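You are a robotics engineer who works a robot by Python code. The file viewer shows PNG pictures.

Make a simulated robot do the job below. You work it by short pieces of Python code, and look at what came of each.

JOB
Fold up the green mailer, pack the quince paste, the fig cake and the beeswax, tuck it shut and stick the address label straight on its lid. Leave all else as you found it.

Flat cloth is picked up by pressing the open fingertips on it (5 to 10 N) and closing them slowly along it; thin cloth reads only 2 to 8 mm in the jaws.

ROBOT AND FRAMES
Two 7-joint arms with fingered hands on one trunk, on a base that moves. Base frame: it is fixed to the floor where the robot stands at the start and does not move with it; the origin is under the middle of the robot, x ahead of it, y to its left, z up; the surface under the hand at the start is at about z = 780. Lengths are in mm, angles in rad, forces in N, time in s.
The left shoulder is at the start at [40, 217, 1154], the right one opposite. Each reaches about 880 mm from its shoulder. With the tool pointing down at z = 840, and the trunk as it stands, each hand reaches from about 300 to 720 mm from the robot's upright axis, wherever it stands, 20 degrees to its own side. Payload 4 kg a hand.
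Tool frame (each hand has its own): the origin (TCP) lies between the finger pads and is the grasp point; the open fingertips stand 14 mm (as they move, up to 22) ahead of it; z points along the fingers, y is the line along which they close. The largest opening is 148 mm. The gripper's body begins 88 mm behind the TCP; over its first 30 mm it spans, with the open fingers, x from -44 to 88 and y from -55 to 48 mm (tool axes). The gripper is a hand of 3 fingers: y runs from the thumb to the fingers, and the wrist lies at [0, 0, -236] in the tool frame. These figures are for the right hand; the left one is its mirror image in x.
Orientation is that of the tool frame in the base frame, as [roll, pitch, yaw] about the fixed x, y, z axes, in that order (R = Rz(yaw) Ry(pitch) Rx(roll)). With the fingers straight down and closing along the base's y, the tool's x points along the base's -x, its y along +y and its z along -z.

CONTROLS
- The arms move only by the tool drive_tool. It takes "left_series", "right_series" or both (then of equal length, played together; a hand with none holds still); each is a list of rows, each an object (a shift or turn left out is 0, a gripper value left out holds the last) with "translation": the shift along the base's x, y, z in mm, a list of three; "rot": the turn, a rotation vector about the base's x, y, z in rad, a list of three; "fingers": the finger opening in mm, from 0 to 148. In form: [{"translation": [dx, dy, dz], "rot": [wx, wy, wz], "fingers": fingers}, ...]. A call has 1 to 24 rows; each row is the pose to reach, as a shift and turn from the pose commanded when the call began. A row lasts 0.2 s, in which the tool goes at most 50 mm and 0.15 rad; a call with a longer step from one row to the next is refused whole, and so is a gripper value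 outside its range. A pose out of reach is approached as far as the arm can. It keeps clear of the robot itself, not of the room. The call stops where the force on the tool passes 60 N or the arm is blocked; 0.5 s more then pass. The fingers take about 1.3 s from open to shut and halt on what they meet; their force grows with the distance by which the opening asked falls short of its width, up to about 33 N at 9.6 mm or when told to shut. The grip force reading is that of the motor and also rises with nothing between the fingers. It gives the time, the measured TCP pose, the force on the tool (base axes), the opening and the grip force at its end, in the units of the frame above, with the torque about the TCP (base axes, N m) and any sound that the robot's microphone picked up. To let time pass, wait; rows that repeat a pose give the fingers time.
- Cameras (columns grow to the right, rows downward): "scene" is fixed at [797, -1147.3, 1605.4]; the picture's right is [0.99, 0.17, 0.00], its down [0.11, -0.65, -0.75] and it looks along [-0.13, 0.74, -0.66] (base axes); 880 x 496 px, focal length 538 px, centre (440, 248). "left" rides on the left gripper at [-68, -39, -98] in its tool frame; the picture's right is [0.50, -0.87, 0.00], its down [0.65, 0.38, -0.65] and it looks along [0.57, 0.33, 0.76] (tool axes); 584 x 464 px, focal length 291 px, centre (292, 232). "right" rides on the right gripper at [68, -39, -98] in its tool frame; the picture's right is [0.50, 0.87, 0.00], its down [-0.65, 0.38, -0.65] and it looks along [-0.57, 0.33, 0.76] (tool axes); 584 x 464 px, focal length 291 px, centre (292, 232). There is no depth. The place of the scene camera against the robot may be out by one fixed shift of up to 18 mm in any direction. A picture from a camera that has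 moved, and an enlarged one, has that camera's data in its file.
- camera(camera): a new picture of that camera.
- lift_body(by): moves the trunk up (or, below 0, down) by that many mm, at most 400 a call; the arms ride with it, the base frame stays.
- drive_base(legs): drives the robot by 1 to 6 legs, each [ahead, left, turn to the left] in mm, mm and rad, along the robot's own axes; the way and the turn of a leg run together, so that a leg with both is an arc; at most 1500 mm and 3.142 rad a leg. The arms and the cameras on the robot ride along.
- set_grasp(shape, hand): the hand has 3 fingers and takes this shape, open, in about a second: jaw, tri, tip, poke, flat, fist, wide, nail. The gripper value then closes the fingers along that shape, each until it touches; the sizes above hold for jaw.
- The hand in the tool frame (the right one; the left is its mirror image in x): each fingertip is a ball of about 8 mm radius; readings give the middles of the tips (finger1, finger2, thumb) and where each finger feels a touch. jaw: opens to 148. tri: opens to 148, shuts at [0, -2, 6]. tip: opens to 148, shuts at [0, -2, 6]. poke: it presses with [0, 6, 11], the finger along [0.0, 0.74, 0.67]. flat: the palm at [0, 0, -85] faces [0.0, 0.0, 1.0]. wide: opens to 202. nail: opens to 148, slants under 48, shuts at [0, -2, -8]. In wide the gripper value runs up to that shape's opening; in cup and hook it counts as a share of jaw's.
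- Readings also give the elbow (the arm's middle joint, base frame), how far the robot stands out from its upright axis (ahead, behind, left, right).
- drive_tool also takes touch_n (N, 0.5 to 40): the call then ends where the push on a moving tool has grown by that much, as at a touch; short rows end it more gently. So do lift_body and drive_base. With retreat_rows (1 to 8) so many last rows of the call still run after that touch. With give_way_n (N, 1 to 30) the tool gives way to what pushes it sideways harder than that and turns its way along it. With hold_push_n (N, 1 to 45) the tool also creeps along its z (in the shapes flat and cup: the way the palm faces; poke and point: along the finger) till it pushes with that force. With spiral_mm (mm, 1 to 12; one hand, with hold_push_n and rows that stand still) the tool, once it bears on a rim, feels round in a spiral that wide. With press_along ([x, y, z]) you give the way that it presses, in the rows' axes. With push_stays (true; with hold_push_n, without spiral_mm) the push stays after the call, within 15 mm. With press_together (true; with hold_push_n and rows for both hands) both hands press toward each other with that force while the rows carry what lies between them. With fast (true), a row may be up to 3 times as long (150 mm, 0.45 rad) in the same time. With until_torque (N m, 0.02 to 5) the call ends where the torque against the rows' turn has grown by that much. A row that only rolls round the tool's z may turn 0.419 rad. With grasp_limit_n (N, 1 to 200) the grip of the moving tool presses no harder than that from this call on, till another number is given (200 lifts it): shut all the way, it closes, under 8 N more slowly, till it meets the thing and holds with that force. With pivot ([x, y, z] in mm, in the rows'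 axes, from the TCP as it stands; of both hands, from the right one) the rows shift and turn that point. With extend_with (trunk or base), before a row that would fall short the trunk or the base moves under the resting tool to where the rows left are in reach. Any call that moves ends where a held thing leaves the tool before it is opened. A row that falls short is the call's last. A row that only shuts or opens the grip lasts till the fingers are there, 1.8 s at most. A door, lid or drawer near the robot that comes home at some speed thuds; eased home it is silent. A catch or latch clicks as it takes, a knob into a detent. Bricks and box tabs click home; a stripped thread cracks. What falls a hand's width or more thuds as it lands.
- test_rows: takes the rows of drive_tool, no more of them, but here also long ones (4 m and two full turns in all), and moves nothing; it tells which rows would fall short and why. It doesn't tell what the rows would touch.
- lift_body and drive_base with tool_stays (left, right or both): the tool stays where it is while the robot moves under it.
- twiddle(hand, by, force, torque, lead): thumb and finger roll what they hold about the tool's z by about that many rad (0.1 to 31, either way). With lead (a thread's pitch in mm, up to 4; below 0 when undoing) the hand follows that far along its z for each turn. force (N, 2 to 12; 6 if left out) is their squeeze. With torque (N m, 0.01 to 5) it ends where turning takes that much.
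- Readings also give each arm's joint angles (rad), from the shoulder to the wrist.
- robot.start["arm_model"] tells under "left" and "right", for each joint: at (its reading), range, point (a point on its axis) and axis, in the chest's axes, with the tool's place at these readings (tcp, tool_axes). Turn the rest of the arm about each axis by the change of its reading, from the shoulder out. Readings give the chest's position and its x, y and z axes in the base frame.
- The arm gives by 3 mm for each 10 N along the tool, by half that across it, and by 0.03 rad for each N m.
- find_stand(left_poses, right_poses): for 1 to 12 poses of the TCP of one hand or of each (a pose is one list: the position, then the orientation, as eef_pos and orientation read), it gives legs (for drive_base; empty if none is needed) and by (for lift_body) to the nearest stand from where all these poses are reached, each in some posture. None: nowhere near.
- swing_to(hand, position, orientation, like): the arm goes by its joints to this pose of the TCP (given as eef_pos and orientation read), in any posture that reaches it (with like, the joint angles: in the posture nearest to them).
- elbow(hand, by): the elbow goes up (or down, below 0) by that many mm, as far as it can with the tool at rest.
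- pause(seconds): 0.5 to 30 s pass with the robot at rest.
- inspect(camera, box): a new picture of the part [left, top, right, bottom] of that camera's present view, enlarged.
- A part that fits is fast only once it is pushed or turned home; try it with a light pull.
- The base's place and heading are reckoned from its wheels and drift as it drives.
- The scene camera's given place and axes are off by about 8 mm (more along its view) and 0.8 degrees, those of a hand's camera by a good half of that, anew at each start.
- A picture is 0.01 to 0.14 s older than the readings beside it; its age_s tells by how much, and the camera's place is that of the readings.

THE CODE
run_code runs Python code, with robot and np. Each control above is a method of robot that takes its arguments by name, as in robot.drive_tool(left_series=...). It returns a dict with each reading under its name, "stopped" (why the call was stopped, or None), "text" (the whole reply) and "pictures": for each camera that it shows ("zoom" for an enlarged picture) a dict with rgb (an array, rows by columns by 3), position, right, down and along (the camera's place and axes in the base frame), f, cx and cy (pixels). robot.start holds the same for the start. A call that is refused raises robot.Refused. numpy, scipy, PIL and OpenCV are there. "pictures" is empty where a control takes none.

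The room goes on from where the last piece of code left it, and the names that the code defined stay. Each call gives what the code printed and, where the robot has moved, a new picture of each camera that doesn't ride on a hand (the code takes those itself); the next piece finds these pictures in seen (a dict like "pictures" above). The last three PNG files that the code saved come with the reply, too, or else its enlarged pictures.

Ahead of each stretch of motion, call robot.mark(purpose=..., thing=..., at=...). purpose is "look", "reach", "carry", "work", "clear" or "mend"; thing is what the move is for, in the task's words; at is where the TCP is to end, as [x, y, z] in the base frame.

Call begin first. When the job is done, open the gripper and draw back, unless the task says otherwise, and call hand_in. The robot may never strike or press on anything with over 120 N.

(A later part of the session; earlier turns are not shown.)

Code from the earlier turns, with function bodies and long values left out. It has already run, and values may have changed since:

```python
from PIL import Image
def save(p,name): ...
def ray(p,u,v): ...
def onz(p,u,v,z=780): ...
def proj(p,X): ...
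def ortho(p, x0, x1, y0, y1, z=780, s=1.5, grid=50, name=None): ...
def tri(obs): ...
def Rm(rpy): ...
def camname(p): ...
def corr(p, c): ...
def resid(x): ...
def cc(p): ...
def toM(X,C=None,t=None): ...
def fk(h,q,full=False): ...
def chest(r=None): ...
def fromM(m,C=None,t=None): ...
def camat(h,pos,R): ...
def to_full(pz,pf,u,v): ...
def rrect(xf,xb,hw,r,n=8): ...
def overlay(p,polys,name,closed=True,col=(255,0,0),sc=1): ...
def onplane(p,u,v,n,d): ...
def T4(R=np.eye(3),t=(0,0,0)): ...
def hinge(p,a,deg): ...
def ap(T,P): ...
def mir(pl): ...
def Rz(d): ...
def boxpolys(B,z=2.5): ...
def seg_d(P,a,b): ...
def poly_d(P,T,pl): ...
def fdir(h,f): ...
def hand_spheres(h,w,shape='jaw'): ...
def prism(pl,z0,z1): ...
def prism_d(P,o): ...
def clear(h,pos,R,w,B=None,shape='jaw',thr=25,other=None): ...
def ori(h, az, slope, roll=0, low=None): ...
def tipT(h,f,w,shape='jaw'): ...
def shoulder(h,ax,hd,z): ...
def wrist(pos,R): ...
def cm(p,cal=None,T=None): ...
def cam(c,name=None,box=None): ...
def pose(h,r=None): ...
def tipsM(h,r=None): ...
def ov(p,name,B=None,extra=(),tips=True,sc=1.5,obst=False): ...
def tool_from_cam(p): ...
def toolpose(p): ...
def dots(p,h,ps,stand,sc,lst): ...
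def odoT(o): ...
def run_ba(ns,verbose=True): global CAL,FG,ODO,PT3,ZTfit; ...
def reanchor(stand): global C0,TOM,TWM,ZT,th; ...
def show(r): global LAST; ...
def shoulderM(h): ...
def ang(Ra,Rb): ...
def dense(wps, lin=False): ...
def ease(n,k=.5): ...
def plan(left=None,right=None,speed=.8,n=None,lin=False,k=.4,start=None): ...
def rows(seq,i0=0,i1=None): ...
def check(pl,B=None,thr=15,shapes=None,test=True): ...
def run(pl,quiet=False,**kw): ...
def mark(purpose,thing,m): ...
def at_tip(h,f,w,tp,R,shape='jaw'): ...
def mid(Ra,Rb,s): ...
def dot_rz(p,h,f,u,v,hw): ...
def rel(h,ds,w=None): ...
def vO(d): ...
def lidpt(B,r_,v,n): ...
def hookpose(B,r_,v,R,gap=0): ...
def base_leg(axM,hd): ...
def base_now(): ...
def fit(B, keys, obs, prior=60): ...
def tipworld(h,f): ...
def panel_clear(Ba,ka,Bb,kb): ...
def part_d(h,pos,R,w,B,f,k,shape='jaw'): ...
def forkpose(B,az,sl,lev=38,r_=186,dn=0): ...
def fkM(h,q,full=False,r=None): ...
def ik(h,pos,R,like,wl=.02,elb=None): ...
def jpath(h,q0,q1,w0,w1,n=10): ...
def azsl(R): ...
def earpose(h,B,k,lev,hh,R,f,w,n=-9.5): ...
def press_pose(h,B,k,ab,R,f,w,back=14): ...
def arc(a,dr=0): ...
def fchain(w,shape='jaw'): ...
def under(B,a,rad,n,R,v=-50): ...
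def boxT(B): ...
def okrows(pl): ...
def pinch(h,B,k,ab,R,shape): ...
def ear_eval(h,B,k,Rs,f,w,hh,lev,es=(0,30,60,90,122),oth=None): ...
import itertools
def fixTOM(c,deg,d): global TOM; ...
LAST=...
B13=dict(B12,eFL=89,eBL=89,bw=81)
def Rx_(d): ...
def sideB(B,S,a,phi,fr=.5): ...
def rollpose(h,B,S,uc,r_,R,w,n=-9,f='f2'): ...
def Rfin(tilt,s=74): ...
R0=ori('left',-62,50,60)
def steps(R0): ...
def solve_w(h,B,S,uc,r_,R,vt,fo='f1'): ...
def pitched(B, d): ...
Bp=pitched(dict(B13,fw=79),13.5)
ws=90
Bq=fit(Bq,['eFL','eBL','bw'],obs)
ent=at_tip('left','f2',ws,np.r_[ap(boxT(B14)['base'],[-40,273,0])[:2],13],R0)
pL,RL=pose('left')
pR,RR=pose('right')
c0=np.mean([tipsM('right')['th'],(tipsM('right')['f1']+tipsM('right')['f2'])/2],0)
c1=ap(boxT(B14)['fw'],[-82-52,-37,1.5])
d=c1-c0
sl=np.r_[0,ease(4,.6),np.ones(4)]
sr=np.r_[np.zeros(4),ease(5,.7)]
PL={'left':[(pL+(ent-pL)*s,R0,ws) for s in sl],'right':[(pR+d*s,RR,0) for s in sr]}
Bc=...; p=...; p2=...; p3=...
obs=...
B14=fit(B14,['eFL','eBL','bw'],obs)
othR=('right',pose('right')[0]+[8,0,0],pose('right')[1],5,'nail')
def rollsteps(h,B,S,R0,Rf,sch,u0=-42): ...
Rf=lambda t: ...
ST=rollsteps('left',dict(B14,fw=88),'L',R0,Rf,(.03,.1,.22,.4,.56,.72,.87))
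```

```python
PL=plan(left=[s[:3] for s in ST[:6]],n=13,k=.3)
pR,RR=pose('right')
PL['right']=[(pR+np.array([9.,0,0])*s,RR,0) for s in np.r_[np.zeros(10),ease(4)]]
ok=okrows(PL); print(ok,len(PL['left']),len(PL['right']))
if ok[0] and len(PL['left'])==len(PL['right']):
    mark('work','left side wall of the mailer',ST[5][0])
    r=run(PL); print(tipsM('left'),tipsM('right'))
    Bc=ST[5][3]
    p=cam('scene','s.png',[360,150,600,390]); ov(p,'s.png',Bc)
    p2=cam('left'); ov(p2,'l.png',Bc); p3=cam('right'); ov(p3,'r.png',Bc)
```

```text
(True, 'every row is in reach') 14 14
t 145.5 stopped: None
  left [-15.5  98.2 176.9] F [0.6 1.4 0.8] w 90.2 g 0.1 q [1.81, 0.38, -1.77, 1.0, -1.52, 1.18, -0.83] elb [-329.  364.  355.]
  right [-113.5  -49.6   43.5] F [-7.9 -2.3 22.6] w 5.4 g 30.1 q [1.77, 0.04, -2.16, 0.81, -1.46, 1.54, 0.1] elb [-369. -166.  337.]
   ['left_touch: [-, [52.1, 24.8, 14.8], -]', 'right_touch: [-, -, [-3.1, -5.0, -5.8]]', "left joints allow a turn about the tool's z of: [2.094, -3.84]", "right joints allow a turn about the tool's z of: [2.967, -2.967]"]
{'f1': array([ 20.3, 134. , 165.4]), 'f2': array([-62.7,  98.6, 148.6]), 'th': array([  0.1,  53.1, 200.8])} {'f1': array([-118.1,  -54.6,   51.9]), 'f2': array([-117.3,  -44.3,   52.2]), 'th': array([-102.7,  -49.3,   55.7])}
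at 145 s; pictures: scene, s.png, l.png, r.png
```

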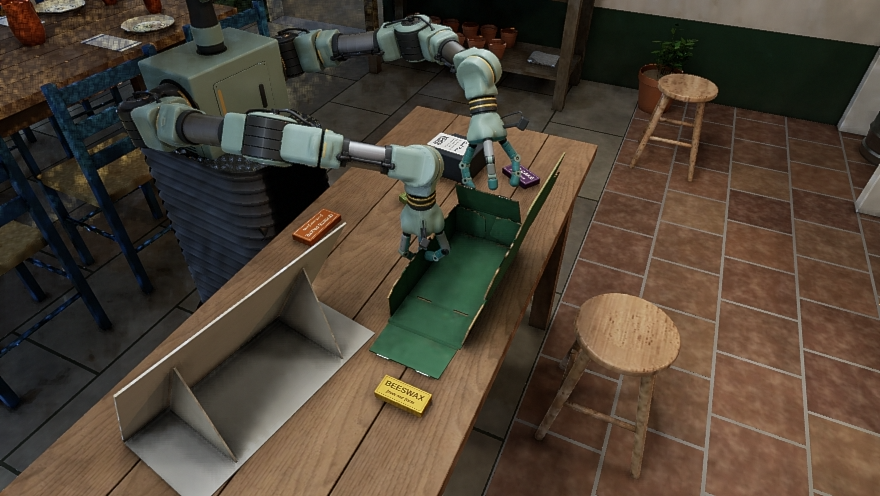

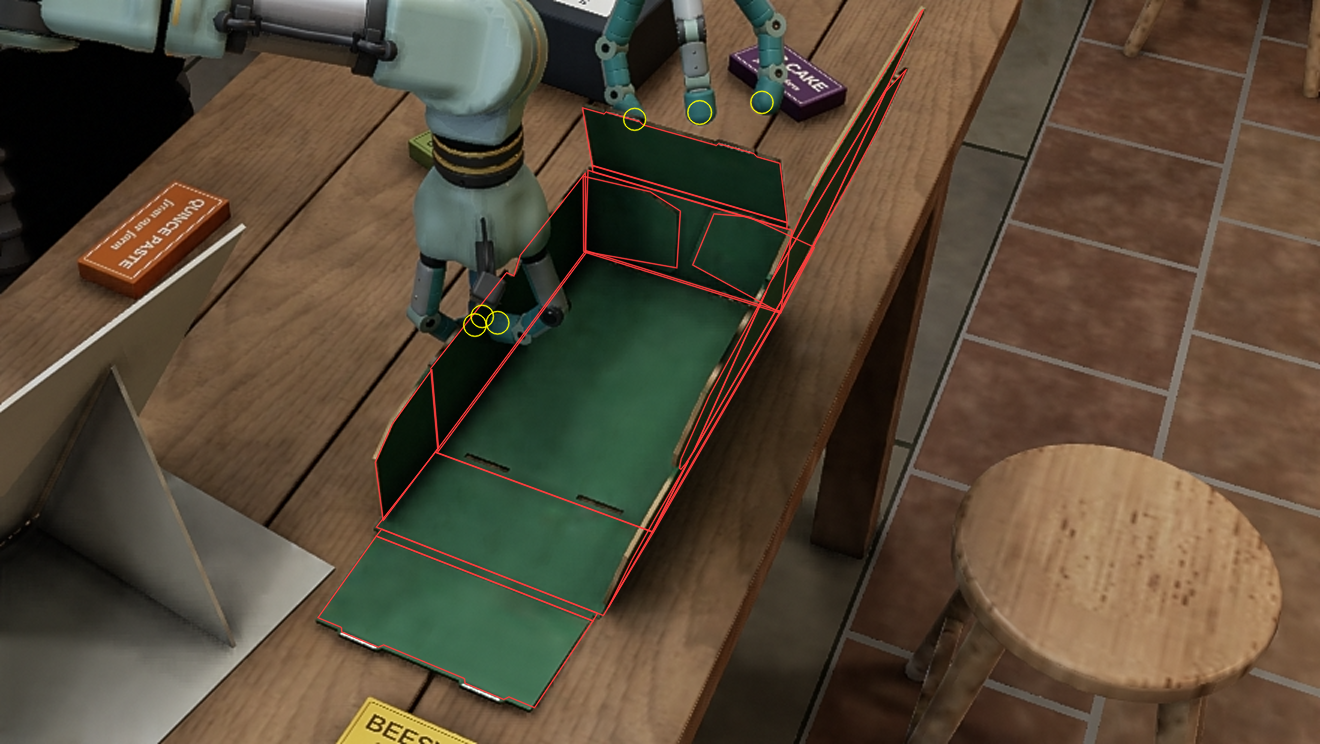

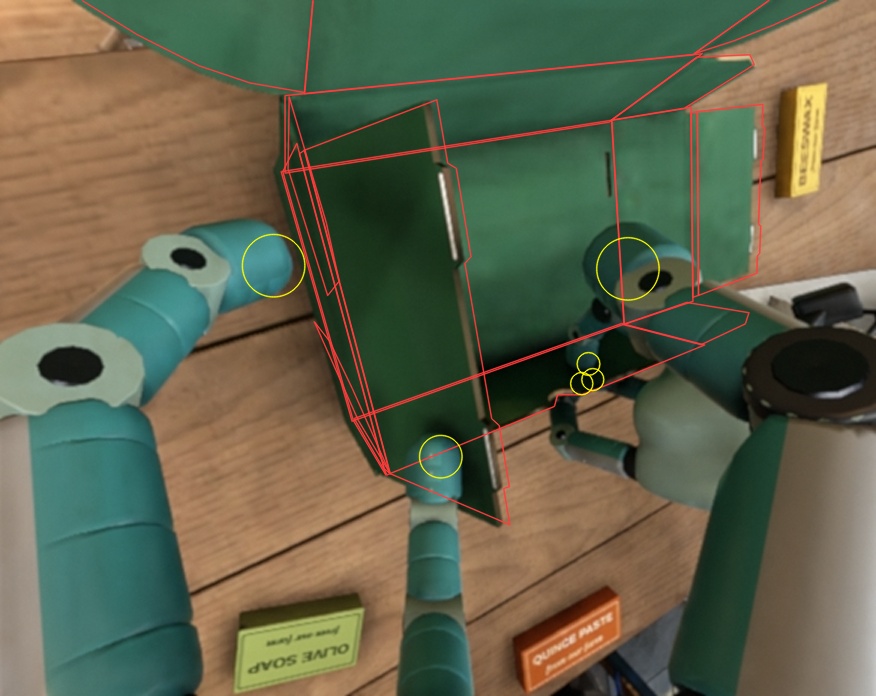

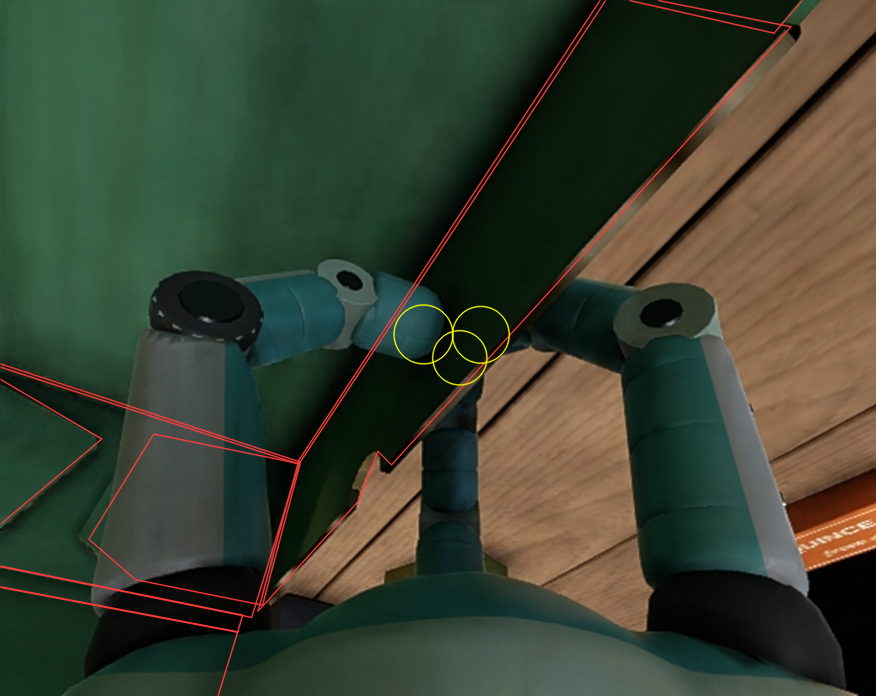

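```python
PL=plan(left=[s[:3] for s in ST[6:10]],n=9,k=.3)
ok=okrows(PL); print(ok,len(PL['left']))
if ok[0]:
    mark('work','left inner panel of the mailer',ST[9][0])
    r=run(PL); print(tipsM('left'),tipsM('right'))
    Bc=ST[9][3]
    p=cam('scene','s.png',[360,150,600,390]); ov(p,'s.png',Bc)
    p2=cam('left'); ov(p2,'l.png',Bc); p3=cam('right'); ov(p3,'r.png',Bc)
```

```text
(True, 'every row is in reach') 10
t 147.9 stopped: None
  left [-24.4  78.3  89.7] F [ 1.9 -0.   8.6] w 78.2 g 0.0 q [1.73, 0.27, -1.87, 0.96, -1.6, 1.16, -0.05] elb [-322.  324.  327.]
  right [-113.4  -49.6   43.5] F [-5.4 -1.7 23.5] w 5.4 g 30.5 q [1.77, 0.04, -2.16, 0.81, -1.46, 1.54, 0.09] elb [-366. -165.  332.]
   ['left_touch: [-, [35.6, 21.0, 14.4], -]', 'right_touch: [-, -, [-2.6, -4.7, -5.6]]', "left joints allow a turn about the tool's z of: [2.793, -3.142]"]
{'f1': array([-20.2, 123.2,  68.4]), 'f2': array([-55.9,  51.6,  83.2]), 'th': array([ 16.7,  57.2, 104.8])} {'f1': array([-118. ,  -54.6,   51.9]), 'f2': array([-117.2,  -44.3,   52.2]), 'th': array([-102.6,  -49.3,   55.7])}
at 148 s; pictures: scene, s.png, l.png, r.png
```

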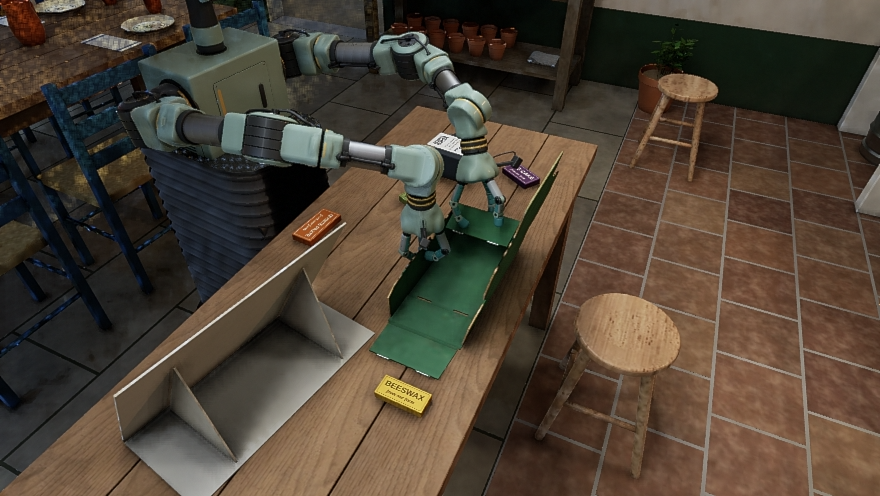

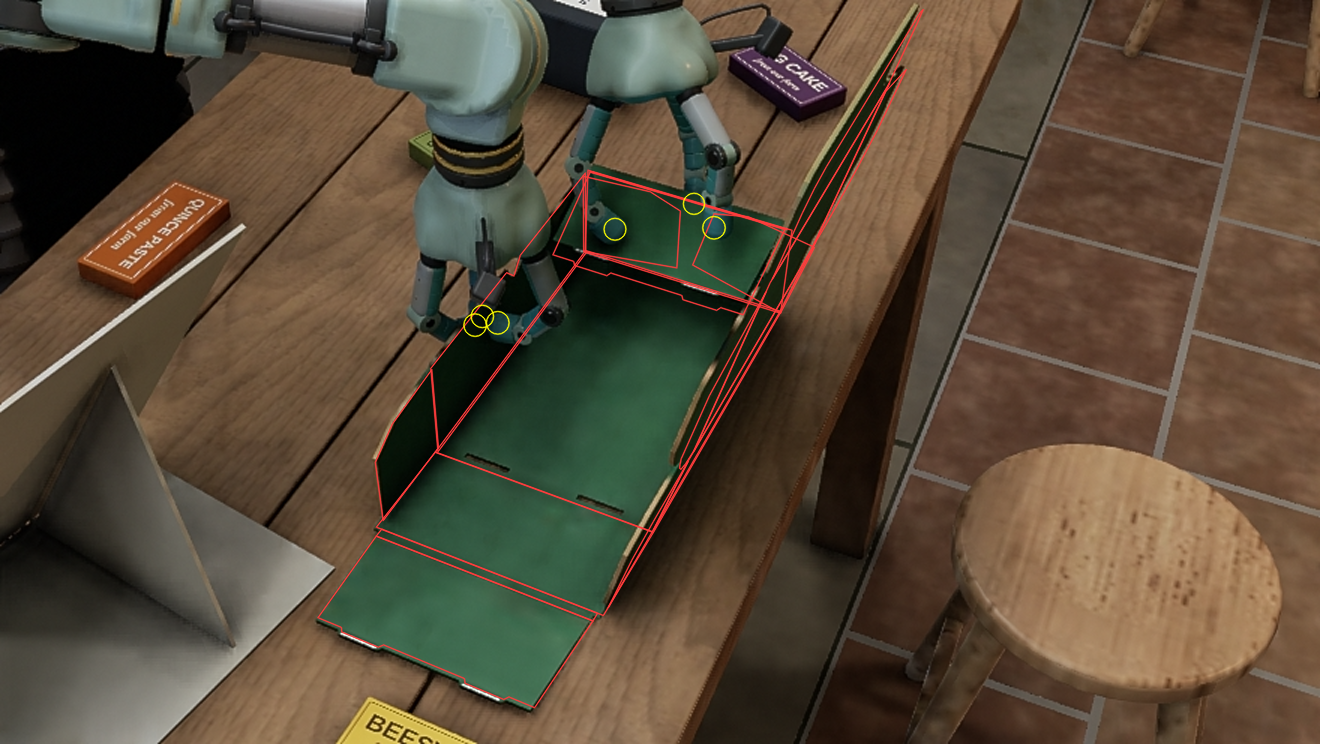

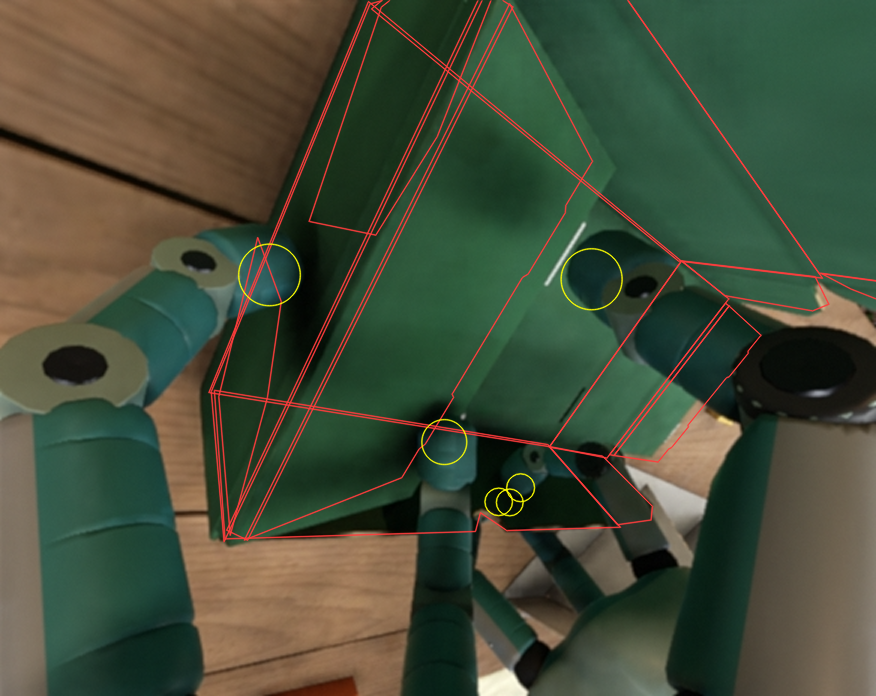

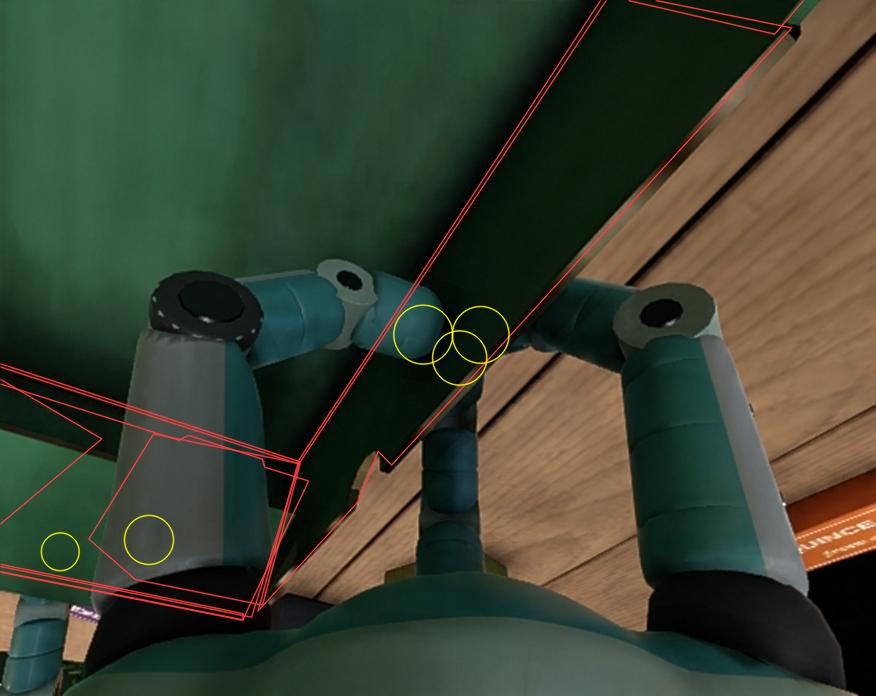

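```python
pz=cam('scene','s.png',[445,190,525,260])
pl=cam('left','l.png',[150,0,450,240])
pr=cam('right','r.png',[0,220,280,464])
print(LAST['left_ft_torque'],LAST['left_fingertips'])
```

```text
[-0.16, 0.27, 0.04] [[-43.2, 24.1, 6.2], [37.9, 17.3, 4.1], [-0.6, -48.2, 6.2]]
at 148 s; pictures: s.png, l.png, r.png
```

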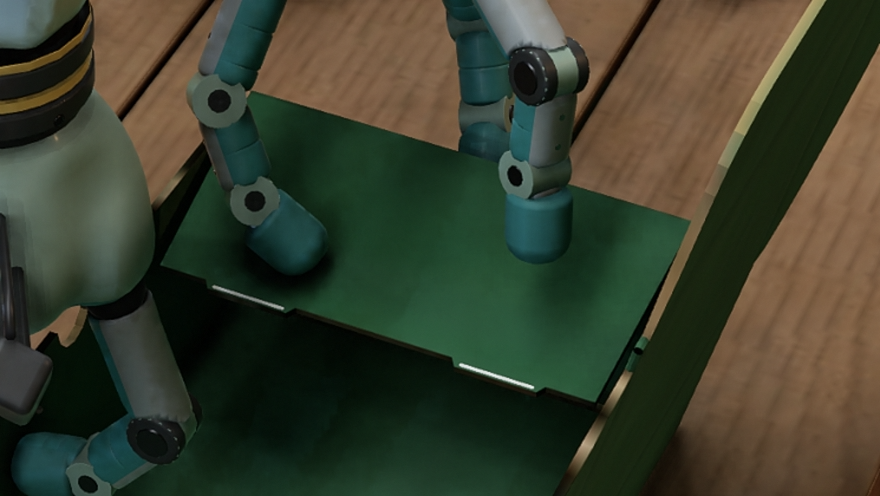

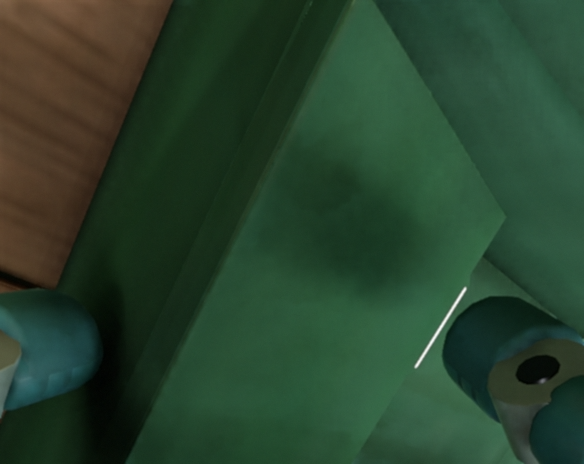

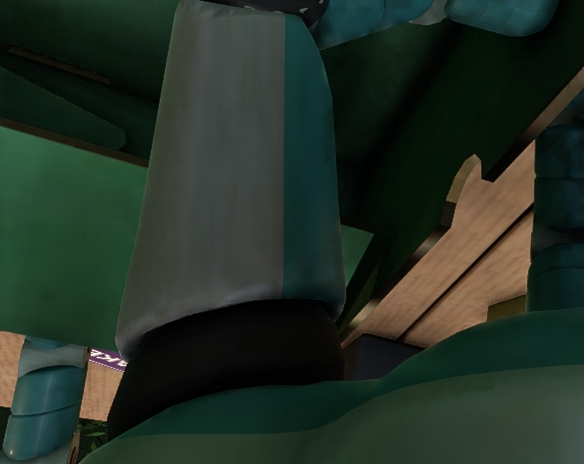

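```python
obs=[(pz,1,'iL',(-78,211.5,0),(251,92)),(pz,1,'iL',(78,211.5,0),(691,221)),(pz,1,'iL',(-75,288,0),(161,265)),(pz,1,'iL',(75,288,0),(596,402)),(pl,1,'iL',(75,288,0),(506,216)),(pr,1,'iL',(-75,288,0),(373,235)),(p2,1.5,'sL',(-82,204.5,0),(212,537))]
Bx=fit(Bc,['sL','pL','iL'],obs)
Bx=fit(Bx,['eBL','bw'],[(pr,1,'eBL',(86,197),(126,146)),(p,1.5,'tuck',(390,90),(917,6)),(p2,1.5,'bw',(161,-122),(818,283))])
ov(pz,'s.png',Bx,sc=1.5); ov(pl,'l.png',Bx); ov(pr,'r.png',Bx)
```

```text
{'sL': 89.2, 'pL': 23.2, 'iL': 83.1} res [-1.6 -1.8  4.  -0.4 -0.7  0.1  2.2 -0.4  3.2 -0.9  5.5 -2.1 -0.7  3. ]
{'eBL': 84.3, 'bw': 76.1} res [ 2.3  0.5 -0.9  2.6  2.4 -3.2]
at 148 s; pictures: s.png, l.png, r.png
```

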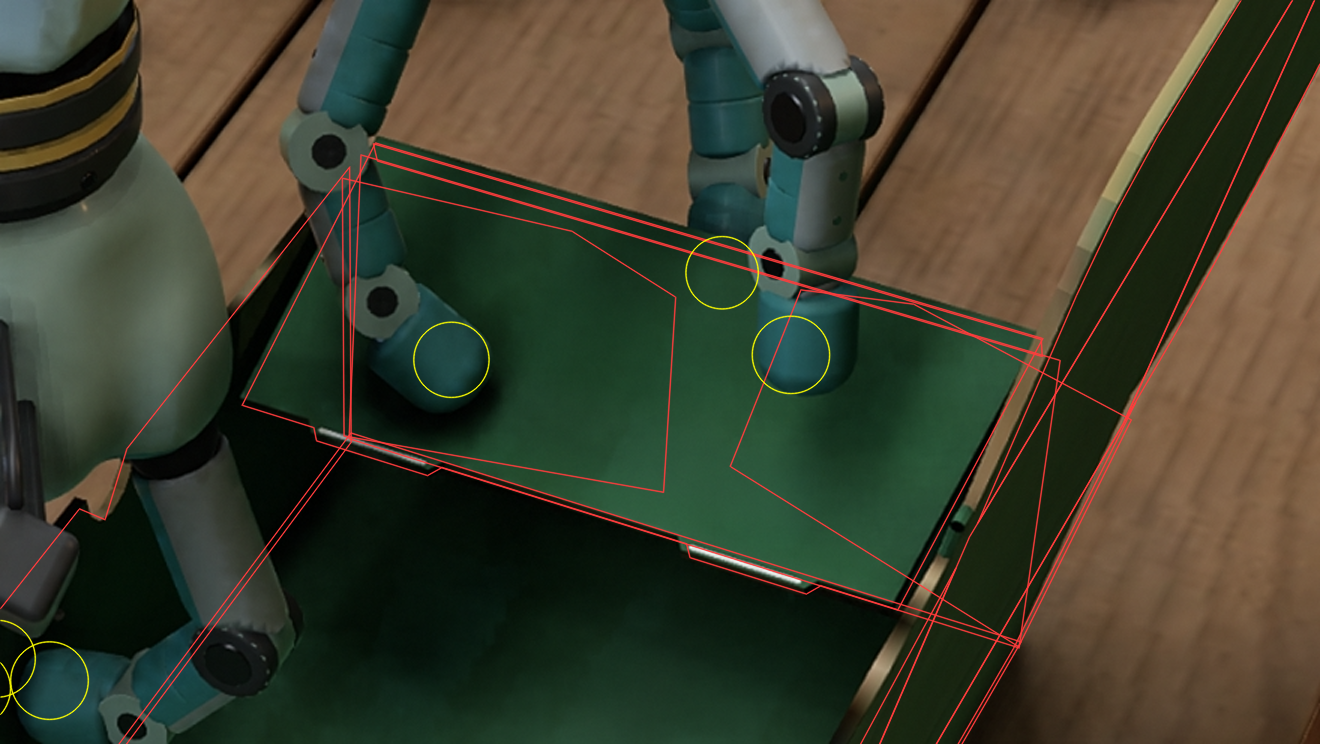

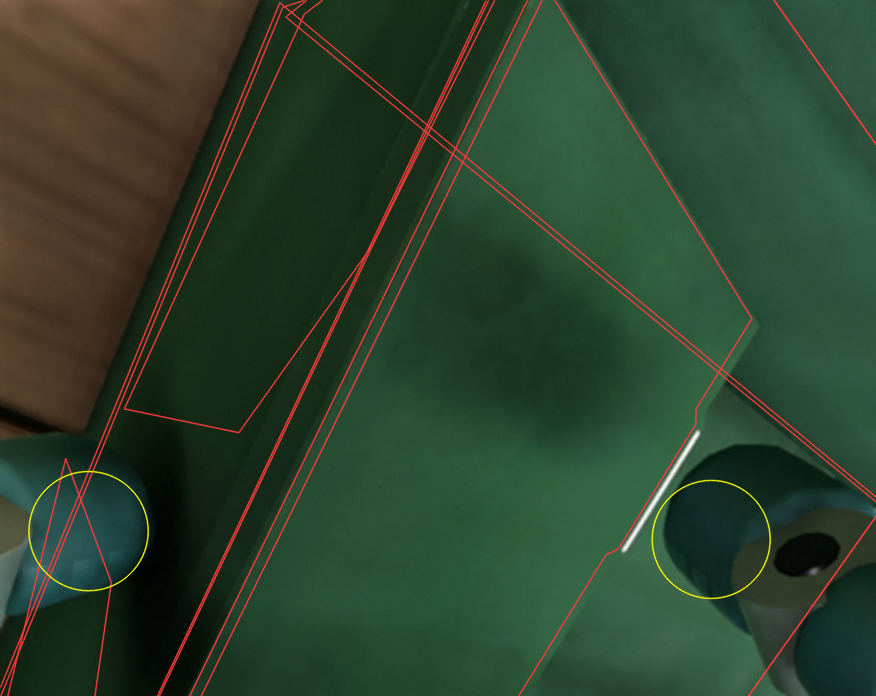

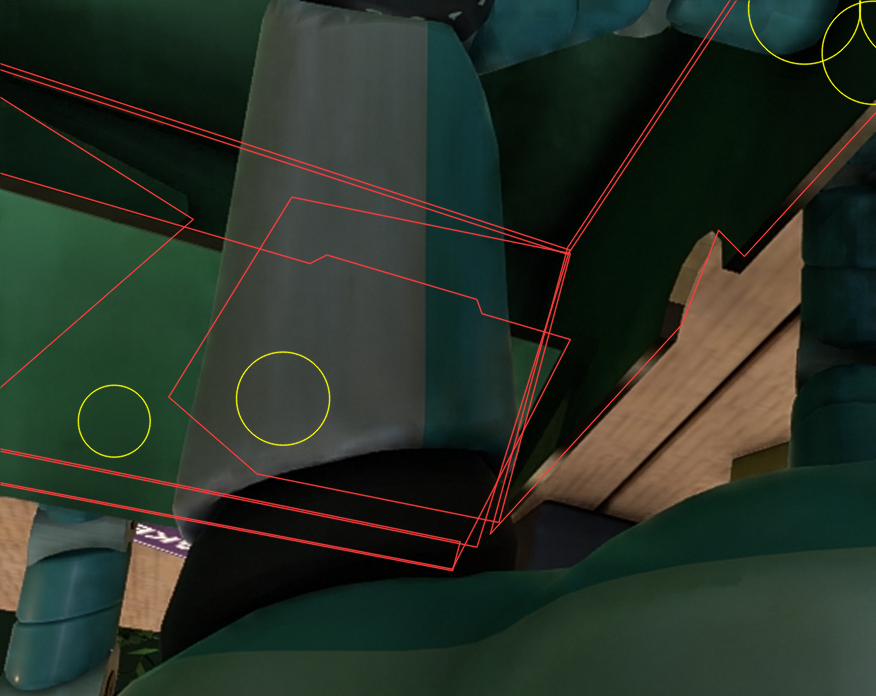

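```python
pl=cam('left','l.png',[125,290,315,400])
pr=cam('right','r.png',[130,310,260,430])
pl2=cam('left',None,[220,0,440,130])
im=pl2['rgb'].astype(float); Image.fromarray(np.clip(255*(im/255)**.6,0,255).astype(np.uint8)).resize((1168,int(1168*im.shape[0]/im.shape[1]))).save('l2.png')
for q,n in ((pl,'l.png'),(pr,'r.png')):
    im=q['rgb'].astype(float); Image.fromarray(np.clip(255*(im/255)**.55,0,255).astype(np.uint8)).resize((1000,int(1000*im.shape[0]/im.shape[1]))).save(n)
```

```text
at 148 s; pictures: l2.png, l.png, r.png
```

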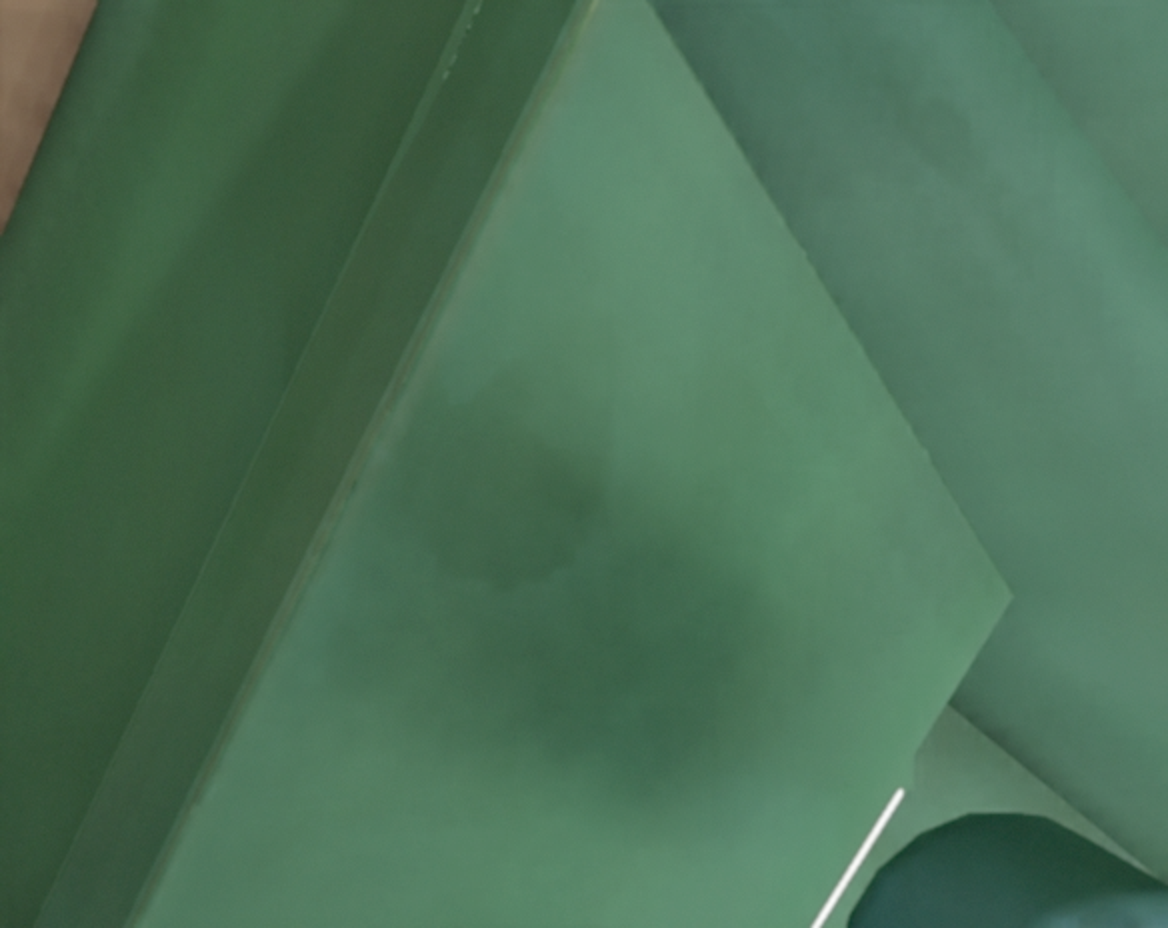

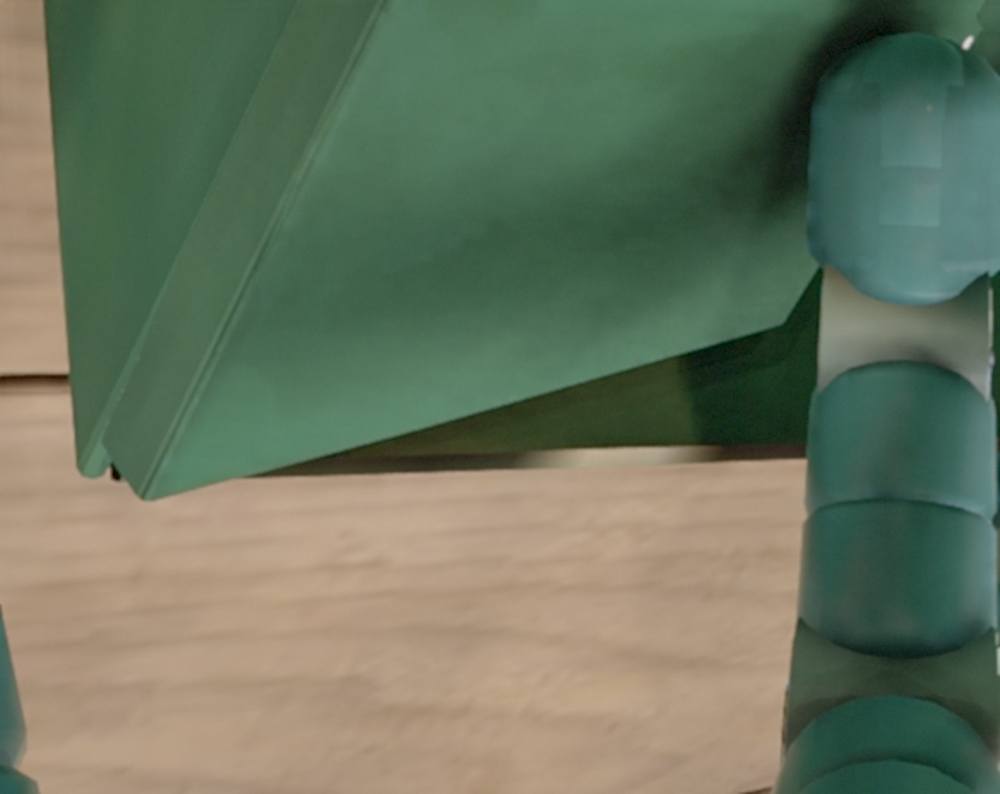

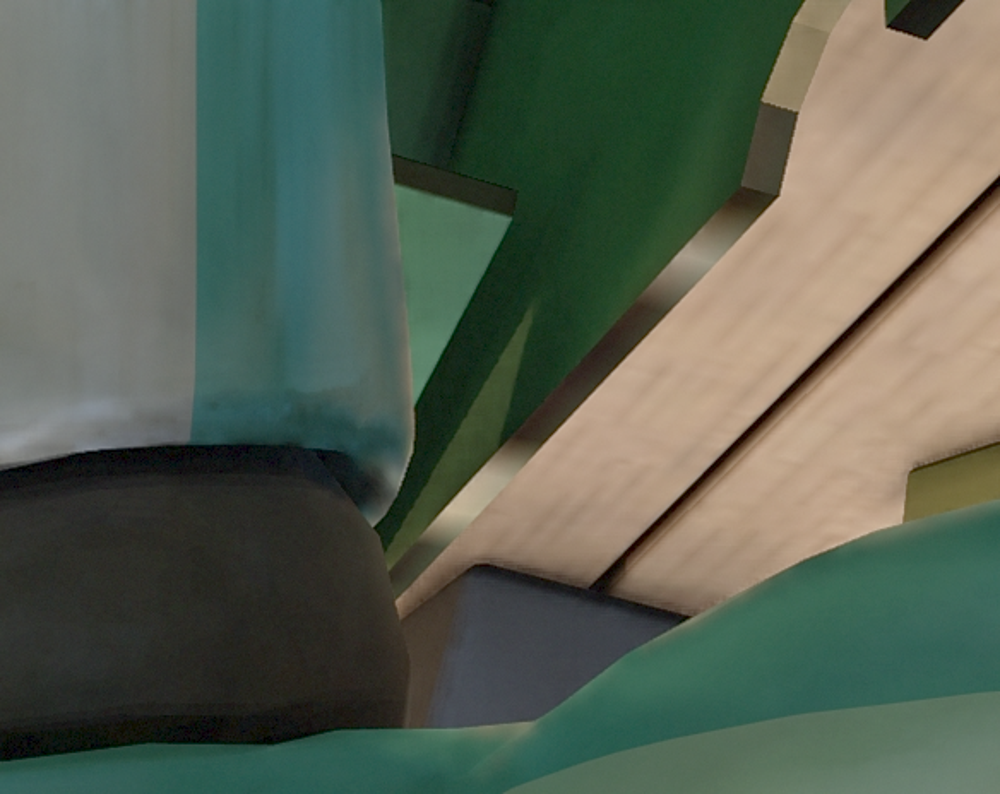

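```python
Bs0=dict(B14,fw=88,bw=76,sL=63,pL=15,iL=58,eFL=83,eBL=89)
pL,RL=pose('left'); print(RL[:,2],np.degrees(np.arctan2(RL[1,2],RL[0,2])),np.degrees(np.arcsin(-RL[2,2])))
othR=('right',*pose('right'),5,'nail')
def hook(B,f,R,w,ab,n): return at_tip('left',f,w,ap(boxT(B)['wL'],[ab[0],ab[1],n]),R)
res=[]
for az,sl,roll,f,ab in itertools.product((-10,-20,-30,-40),(36,42,48),(-20,0,20,40),('th',),((285,145),(280,160))):
    R=ori('left',az,sl,roll); w=90; cs=[]; rc=0
    for bw in (76,90):
        Bb=dict(Bs0,bw=bw); pos=hook(Bb,f,R,w,ab,-13); rc=max(rc,np.linalg.norm(wrist(pos,R)-shoulderM('left')))
        cs+=[c for c in clear('left',pos,R,w,Bb,'jaw',40,othR) if not(c[1].startswith(f) and c[2]=='wL')]
    Bb=dict(Bs0); dpen=part_d('left',hook(Bb,f,R,w,ab,-13),R,w,Bb,f,'wL')[0]
    if rc<630: res.append((min(cs),round(rc),round(np.degrees(ang(R,RL))),az,sl,roll,ab,round(dpen)))
for r_ in sorted(res,reverse=True)[:16]: print(r_)
```

```text
[ 0.3 -0.3 -0.9] -44.62847637046797 63.39816455759378
((22, 'f2tip', 'iL'), 618, 30, -20, 42, 20, (280, 160), -9)
((21, 'f2tip', 'wL'), 628, 44, -20, 42, 40, (280, 160), -9)
((21, 'f2tip', 'wL'), 617, 40, -10, 42, 40, (280, 160), -10)
((20, 'f2tip', 'iL'), 626, 25, -10, 48, 20, (280, 160), -8)
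((18, 'f2tip', 'iL'), 629, 32, -20, 48, -20, (285, 145), -6)
((17, 'th', 'lid'), 620, 40, -10, 42, 40, (285, 145), -10)
((16, 'f2tip', 'wL'), 615, 48, -20, 36, 40, (280, 160), -8)
((16, 'f2tip', 'iL'), 620, 30, -20, 42, 20, (285, 145), -9)
((15, 'f2tip', 'iL'), 626, 41, -10, 48, -20, (280, 160), -6)
((15, 'f2tip', 'iL'), 624, 23, -30, 42, 0, (280, 160), -7)
((15, 'f2tip', 'iL'), 610, 30, -10, 42, 20, (280, 160), -10)
((14, 'f2tip', 'wL'), 606, 35, -20, 36, 20, (280, 160), -9)
((14, 'f2tip', 'wL'), 603, 45, -10, 36, 40, (280, 160), -8)
((14, 'f1tip', 'wL'), 613, 35, -20, 42, -20, (285, 145), -7)
((13, 'f2tip', 'wL'), 624, 38, -30, 36, 20, (285, 145), -9)
((13, 'f2tip', 'wL'), 623, 38, -30, 36, 20, (280, 160), -9)
at 148 s; pictures: none, as the robot has not moved
```

```python
RH=ori('left',-20,42,20); abH=(278,158)
def st(B,a,p_,i_): return dict(B,sL=a,pL=p_,iL=i_)
Rq=mid(RL,RH,.25); Rq2=mid(RL,RH,.55)
b1=st(Bs0,86,18,68); b2=st(Bs0,72,15,58); b3=st(Bs0,60,14,54)
w1=(rollpose('left',b1,'L',-38,56,RL,88),RL,88)
w2=(rollpose('left',b2,'L',-36,56,Rq,92),Rq,92)
w3=(rollpose('left',b3,'L',-30,56,Rq2,92,n=-16),Rq2,92)
h0=hook(Bs0,'th',RH,90,(abH[0]+42,abH[1]),-20); h1=hook(Bs0,'th',RH,90,abH,-27)
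print(h0,h1,[round(np.linalg.norm(wrist(x,RH)-shoulderM('left'))) for x in (h0,h1)])
offL=np.array([0,0,6.])
hm=h0+[-40,-2,0]
PL=plan(left=[w1,w2,w3,(hm,RH,90),(h0,RH,90),(h1,RH,90)],speed=.6)
check(PL,Bs0,thr=12)
for i,(p_,R,w) in enumerate(PL['left']): print(i,p_,round(w),clear('left',p_,R,w,Bs0,'jaw',14,othR)[:3])
```

```text
[108.5 168.7 195.5] [106.3 168.5 153. ] [637, 631]
rows 10
left reach max 635 [((-10, 3), ('f2tip', 'iL')), ((-9, 0), ('f1', 'iL')), ((-3, 10), ('th', 'wL')), ((0, 0), ('f1', 'pL')), ((1, 0), ('f1tip', 'eFL')), ((3, 0), ('f1', 'sL')), ((4, 2), ('f2', 'iL')), ((6, 2), ('thtip', 'iL')), ((8, 10), ('f2tip', 'wL')), ((10, 1), ('f1tip', 'sL'))]
every row is in reach
0 [-24.4  78.3  89.7] 85 [(-9, 'f1', 'iL'), (0, 'f1', 'pL'), (1, 'f1tip', 'eFL')]
1 [-20.1  85.9 109.9] 87 [(-9, 'f1', 'iL'), (6, 'f1', 'pL'), (10, 'f1tip', 'sL')]
2 [-17.2 103.1 129.3] 90 [(4, 'f2', 'iL'), (6, 'thtip', 'iL'), (12, 'f1tip', 'iL')]
3 [-14.9 129.2 144.9] 92 [(-10, 'f2tip', 'iL')]
4 [-12.4 154.9 153.7] 92 [(11, 'f2tip', 'iL')]
5 [ -1.  162.6 167.3] 92 []
6 [ 34.5 165.1 187. ] 91 []
7 [ 71.7 166.9 195.5] 90 [(10, 'thtip', 'wL')]
8 [107.  168.6 195.5] 90 []
9 [108.3 168.7 182.3] 90 [(12, 'f2tip', 'wL')]
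10 [106.3 168.5 153. ] 90 [(-3, 'th', 'wL'), (8, 'f2tip', 'wL')]
at 148 s; pictures: scene
```

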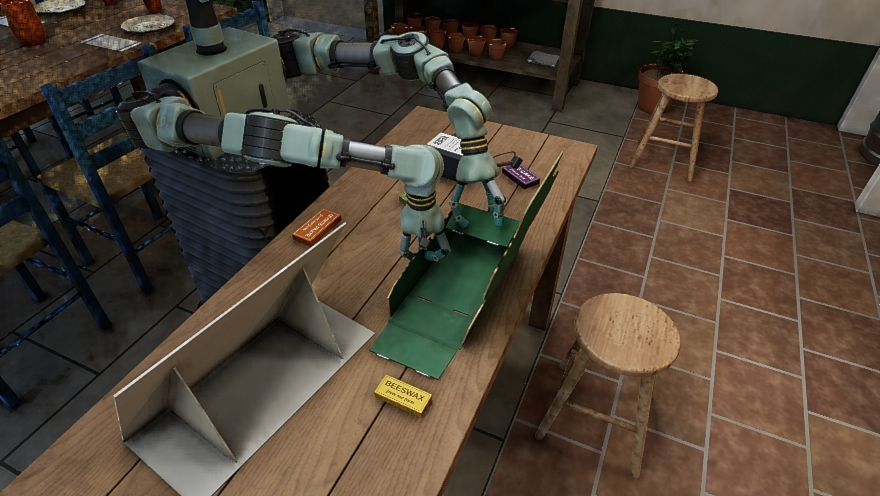

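```python
abH=(280,166)
h0=hook(Bs0,'th',RH,90,(abH[0]+37,abH[1]),-16); hm=h0+[-48,-2,-4]
PL=plan(left=[(x[0]+offL,x[1],x[2]) for x in (w1,w2,w3,(hm,RH,90))],speed=.55)
ok=okrows(PL); print(ok,len(PL['left']))
if ok[0]:
    mark('mend','back wall and lid of the mailer, to stand them upright',hm)
    r=run(PL); print(hm,tipsM('left'))
    p=cam('scene','s.png',[360,130,600,370]); ov(p,'s.png',Bs0)
    p2=cam('left'); ov(p2,'l.png',Bs0); p3=cam('right'); ov(p3,'r.png',Bs0)
```

```text
(True, 'every row is in reach') 9
t 150.9 stopped: None
  left [ 61.  177.3 187.5] F [0.2 0.3 0.3] w 90.1 g 0.0 q [1.84, 0.46, -1.9, 1.1, -1.89, 0.85, -0.04] elb [-341.  391.  357.]
  right [-110.8  -49.9   41.6] F [-6.4 -1.6 22.4] w 5.4 g 29.4 q [1.77, 0.04, -2.16, 0.81, -1.46, 1.54, 0.09] elb [-368. -168.  335.]
   ['right_touch: [-, -, [-2.2, -5.1, -5.6]]', "left joints allow a turn about the tool's z of: [2.967, -3.491]"]
[ 56.5 174.9 189.4] {'f1': array([ 77. , 226.6, 177.6]), 'f2': array([ 28.2, 152.9, 153. ]), 'th': array([ 90.8, 146.4, 220.6])}
at 151 s; pictures: scene, s.png, l.png, r.png
```

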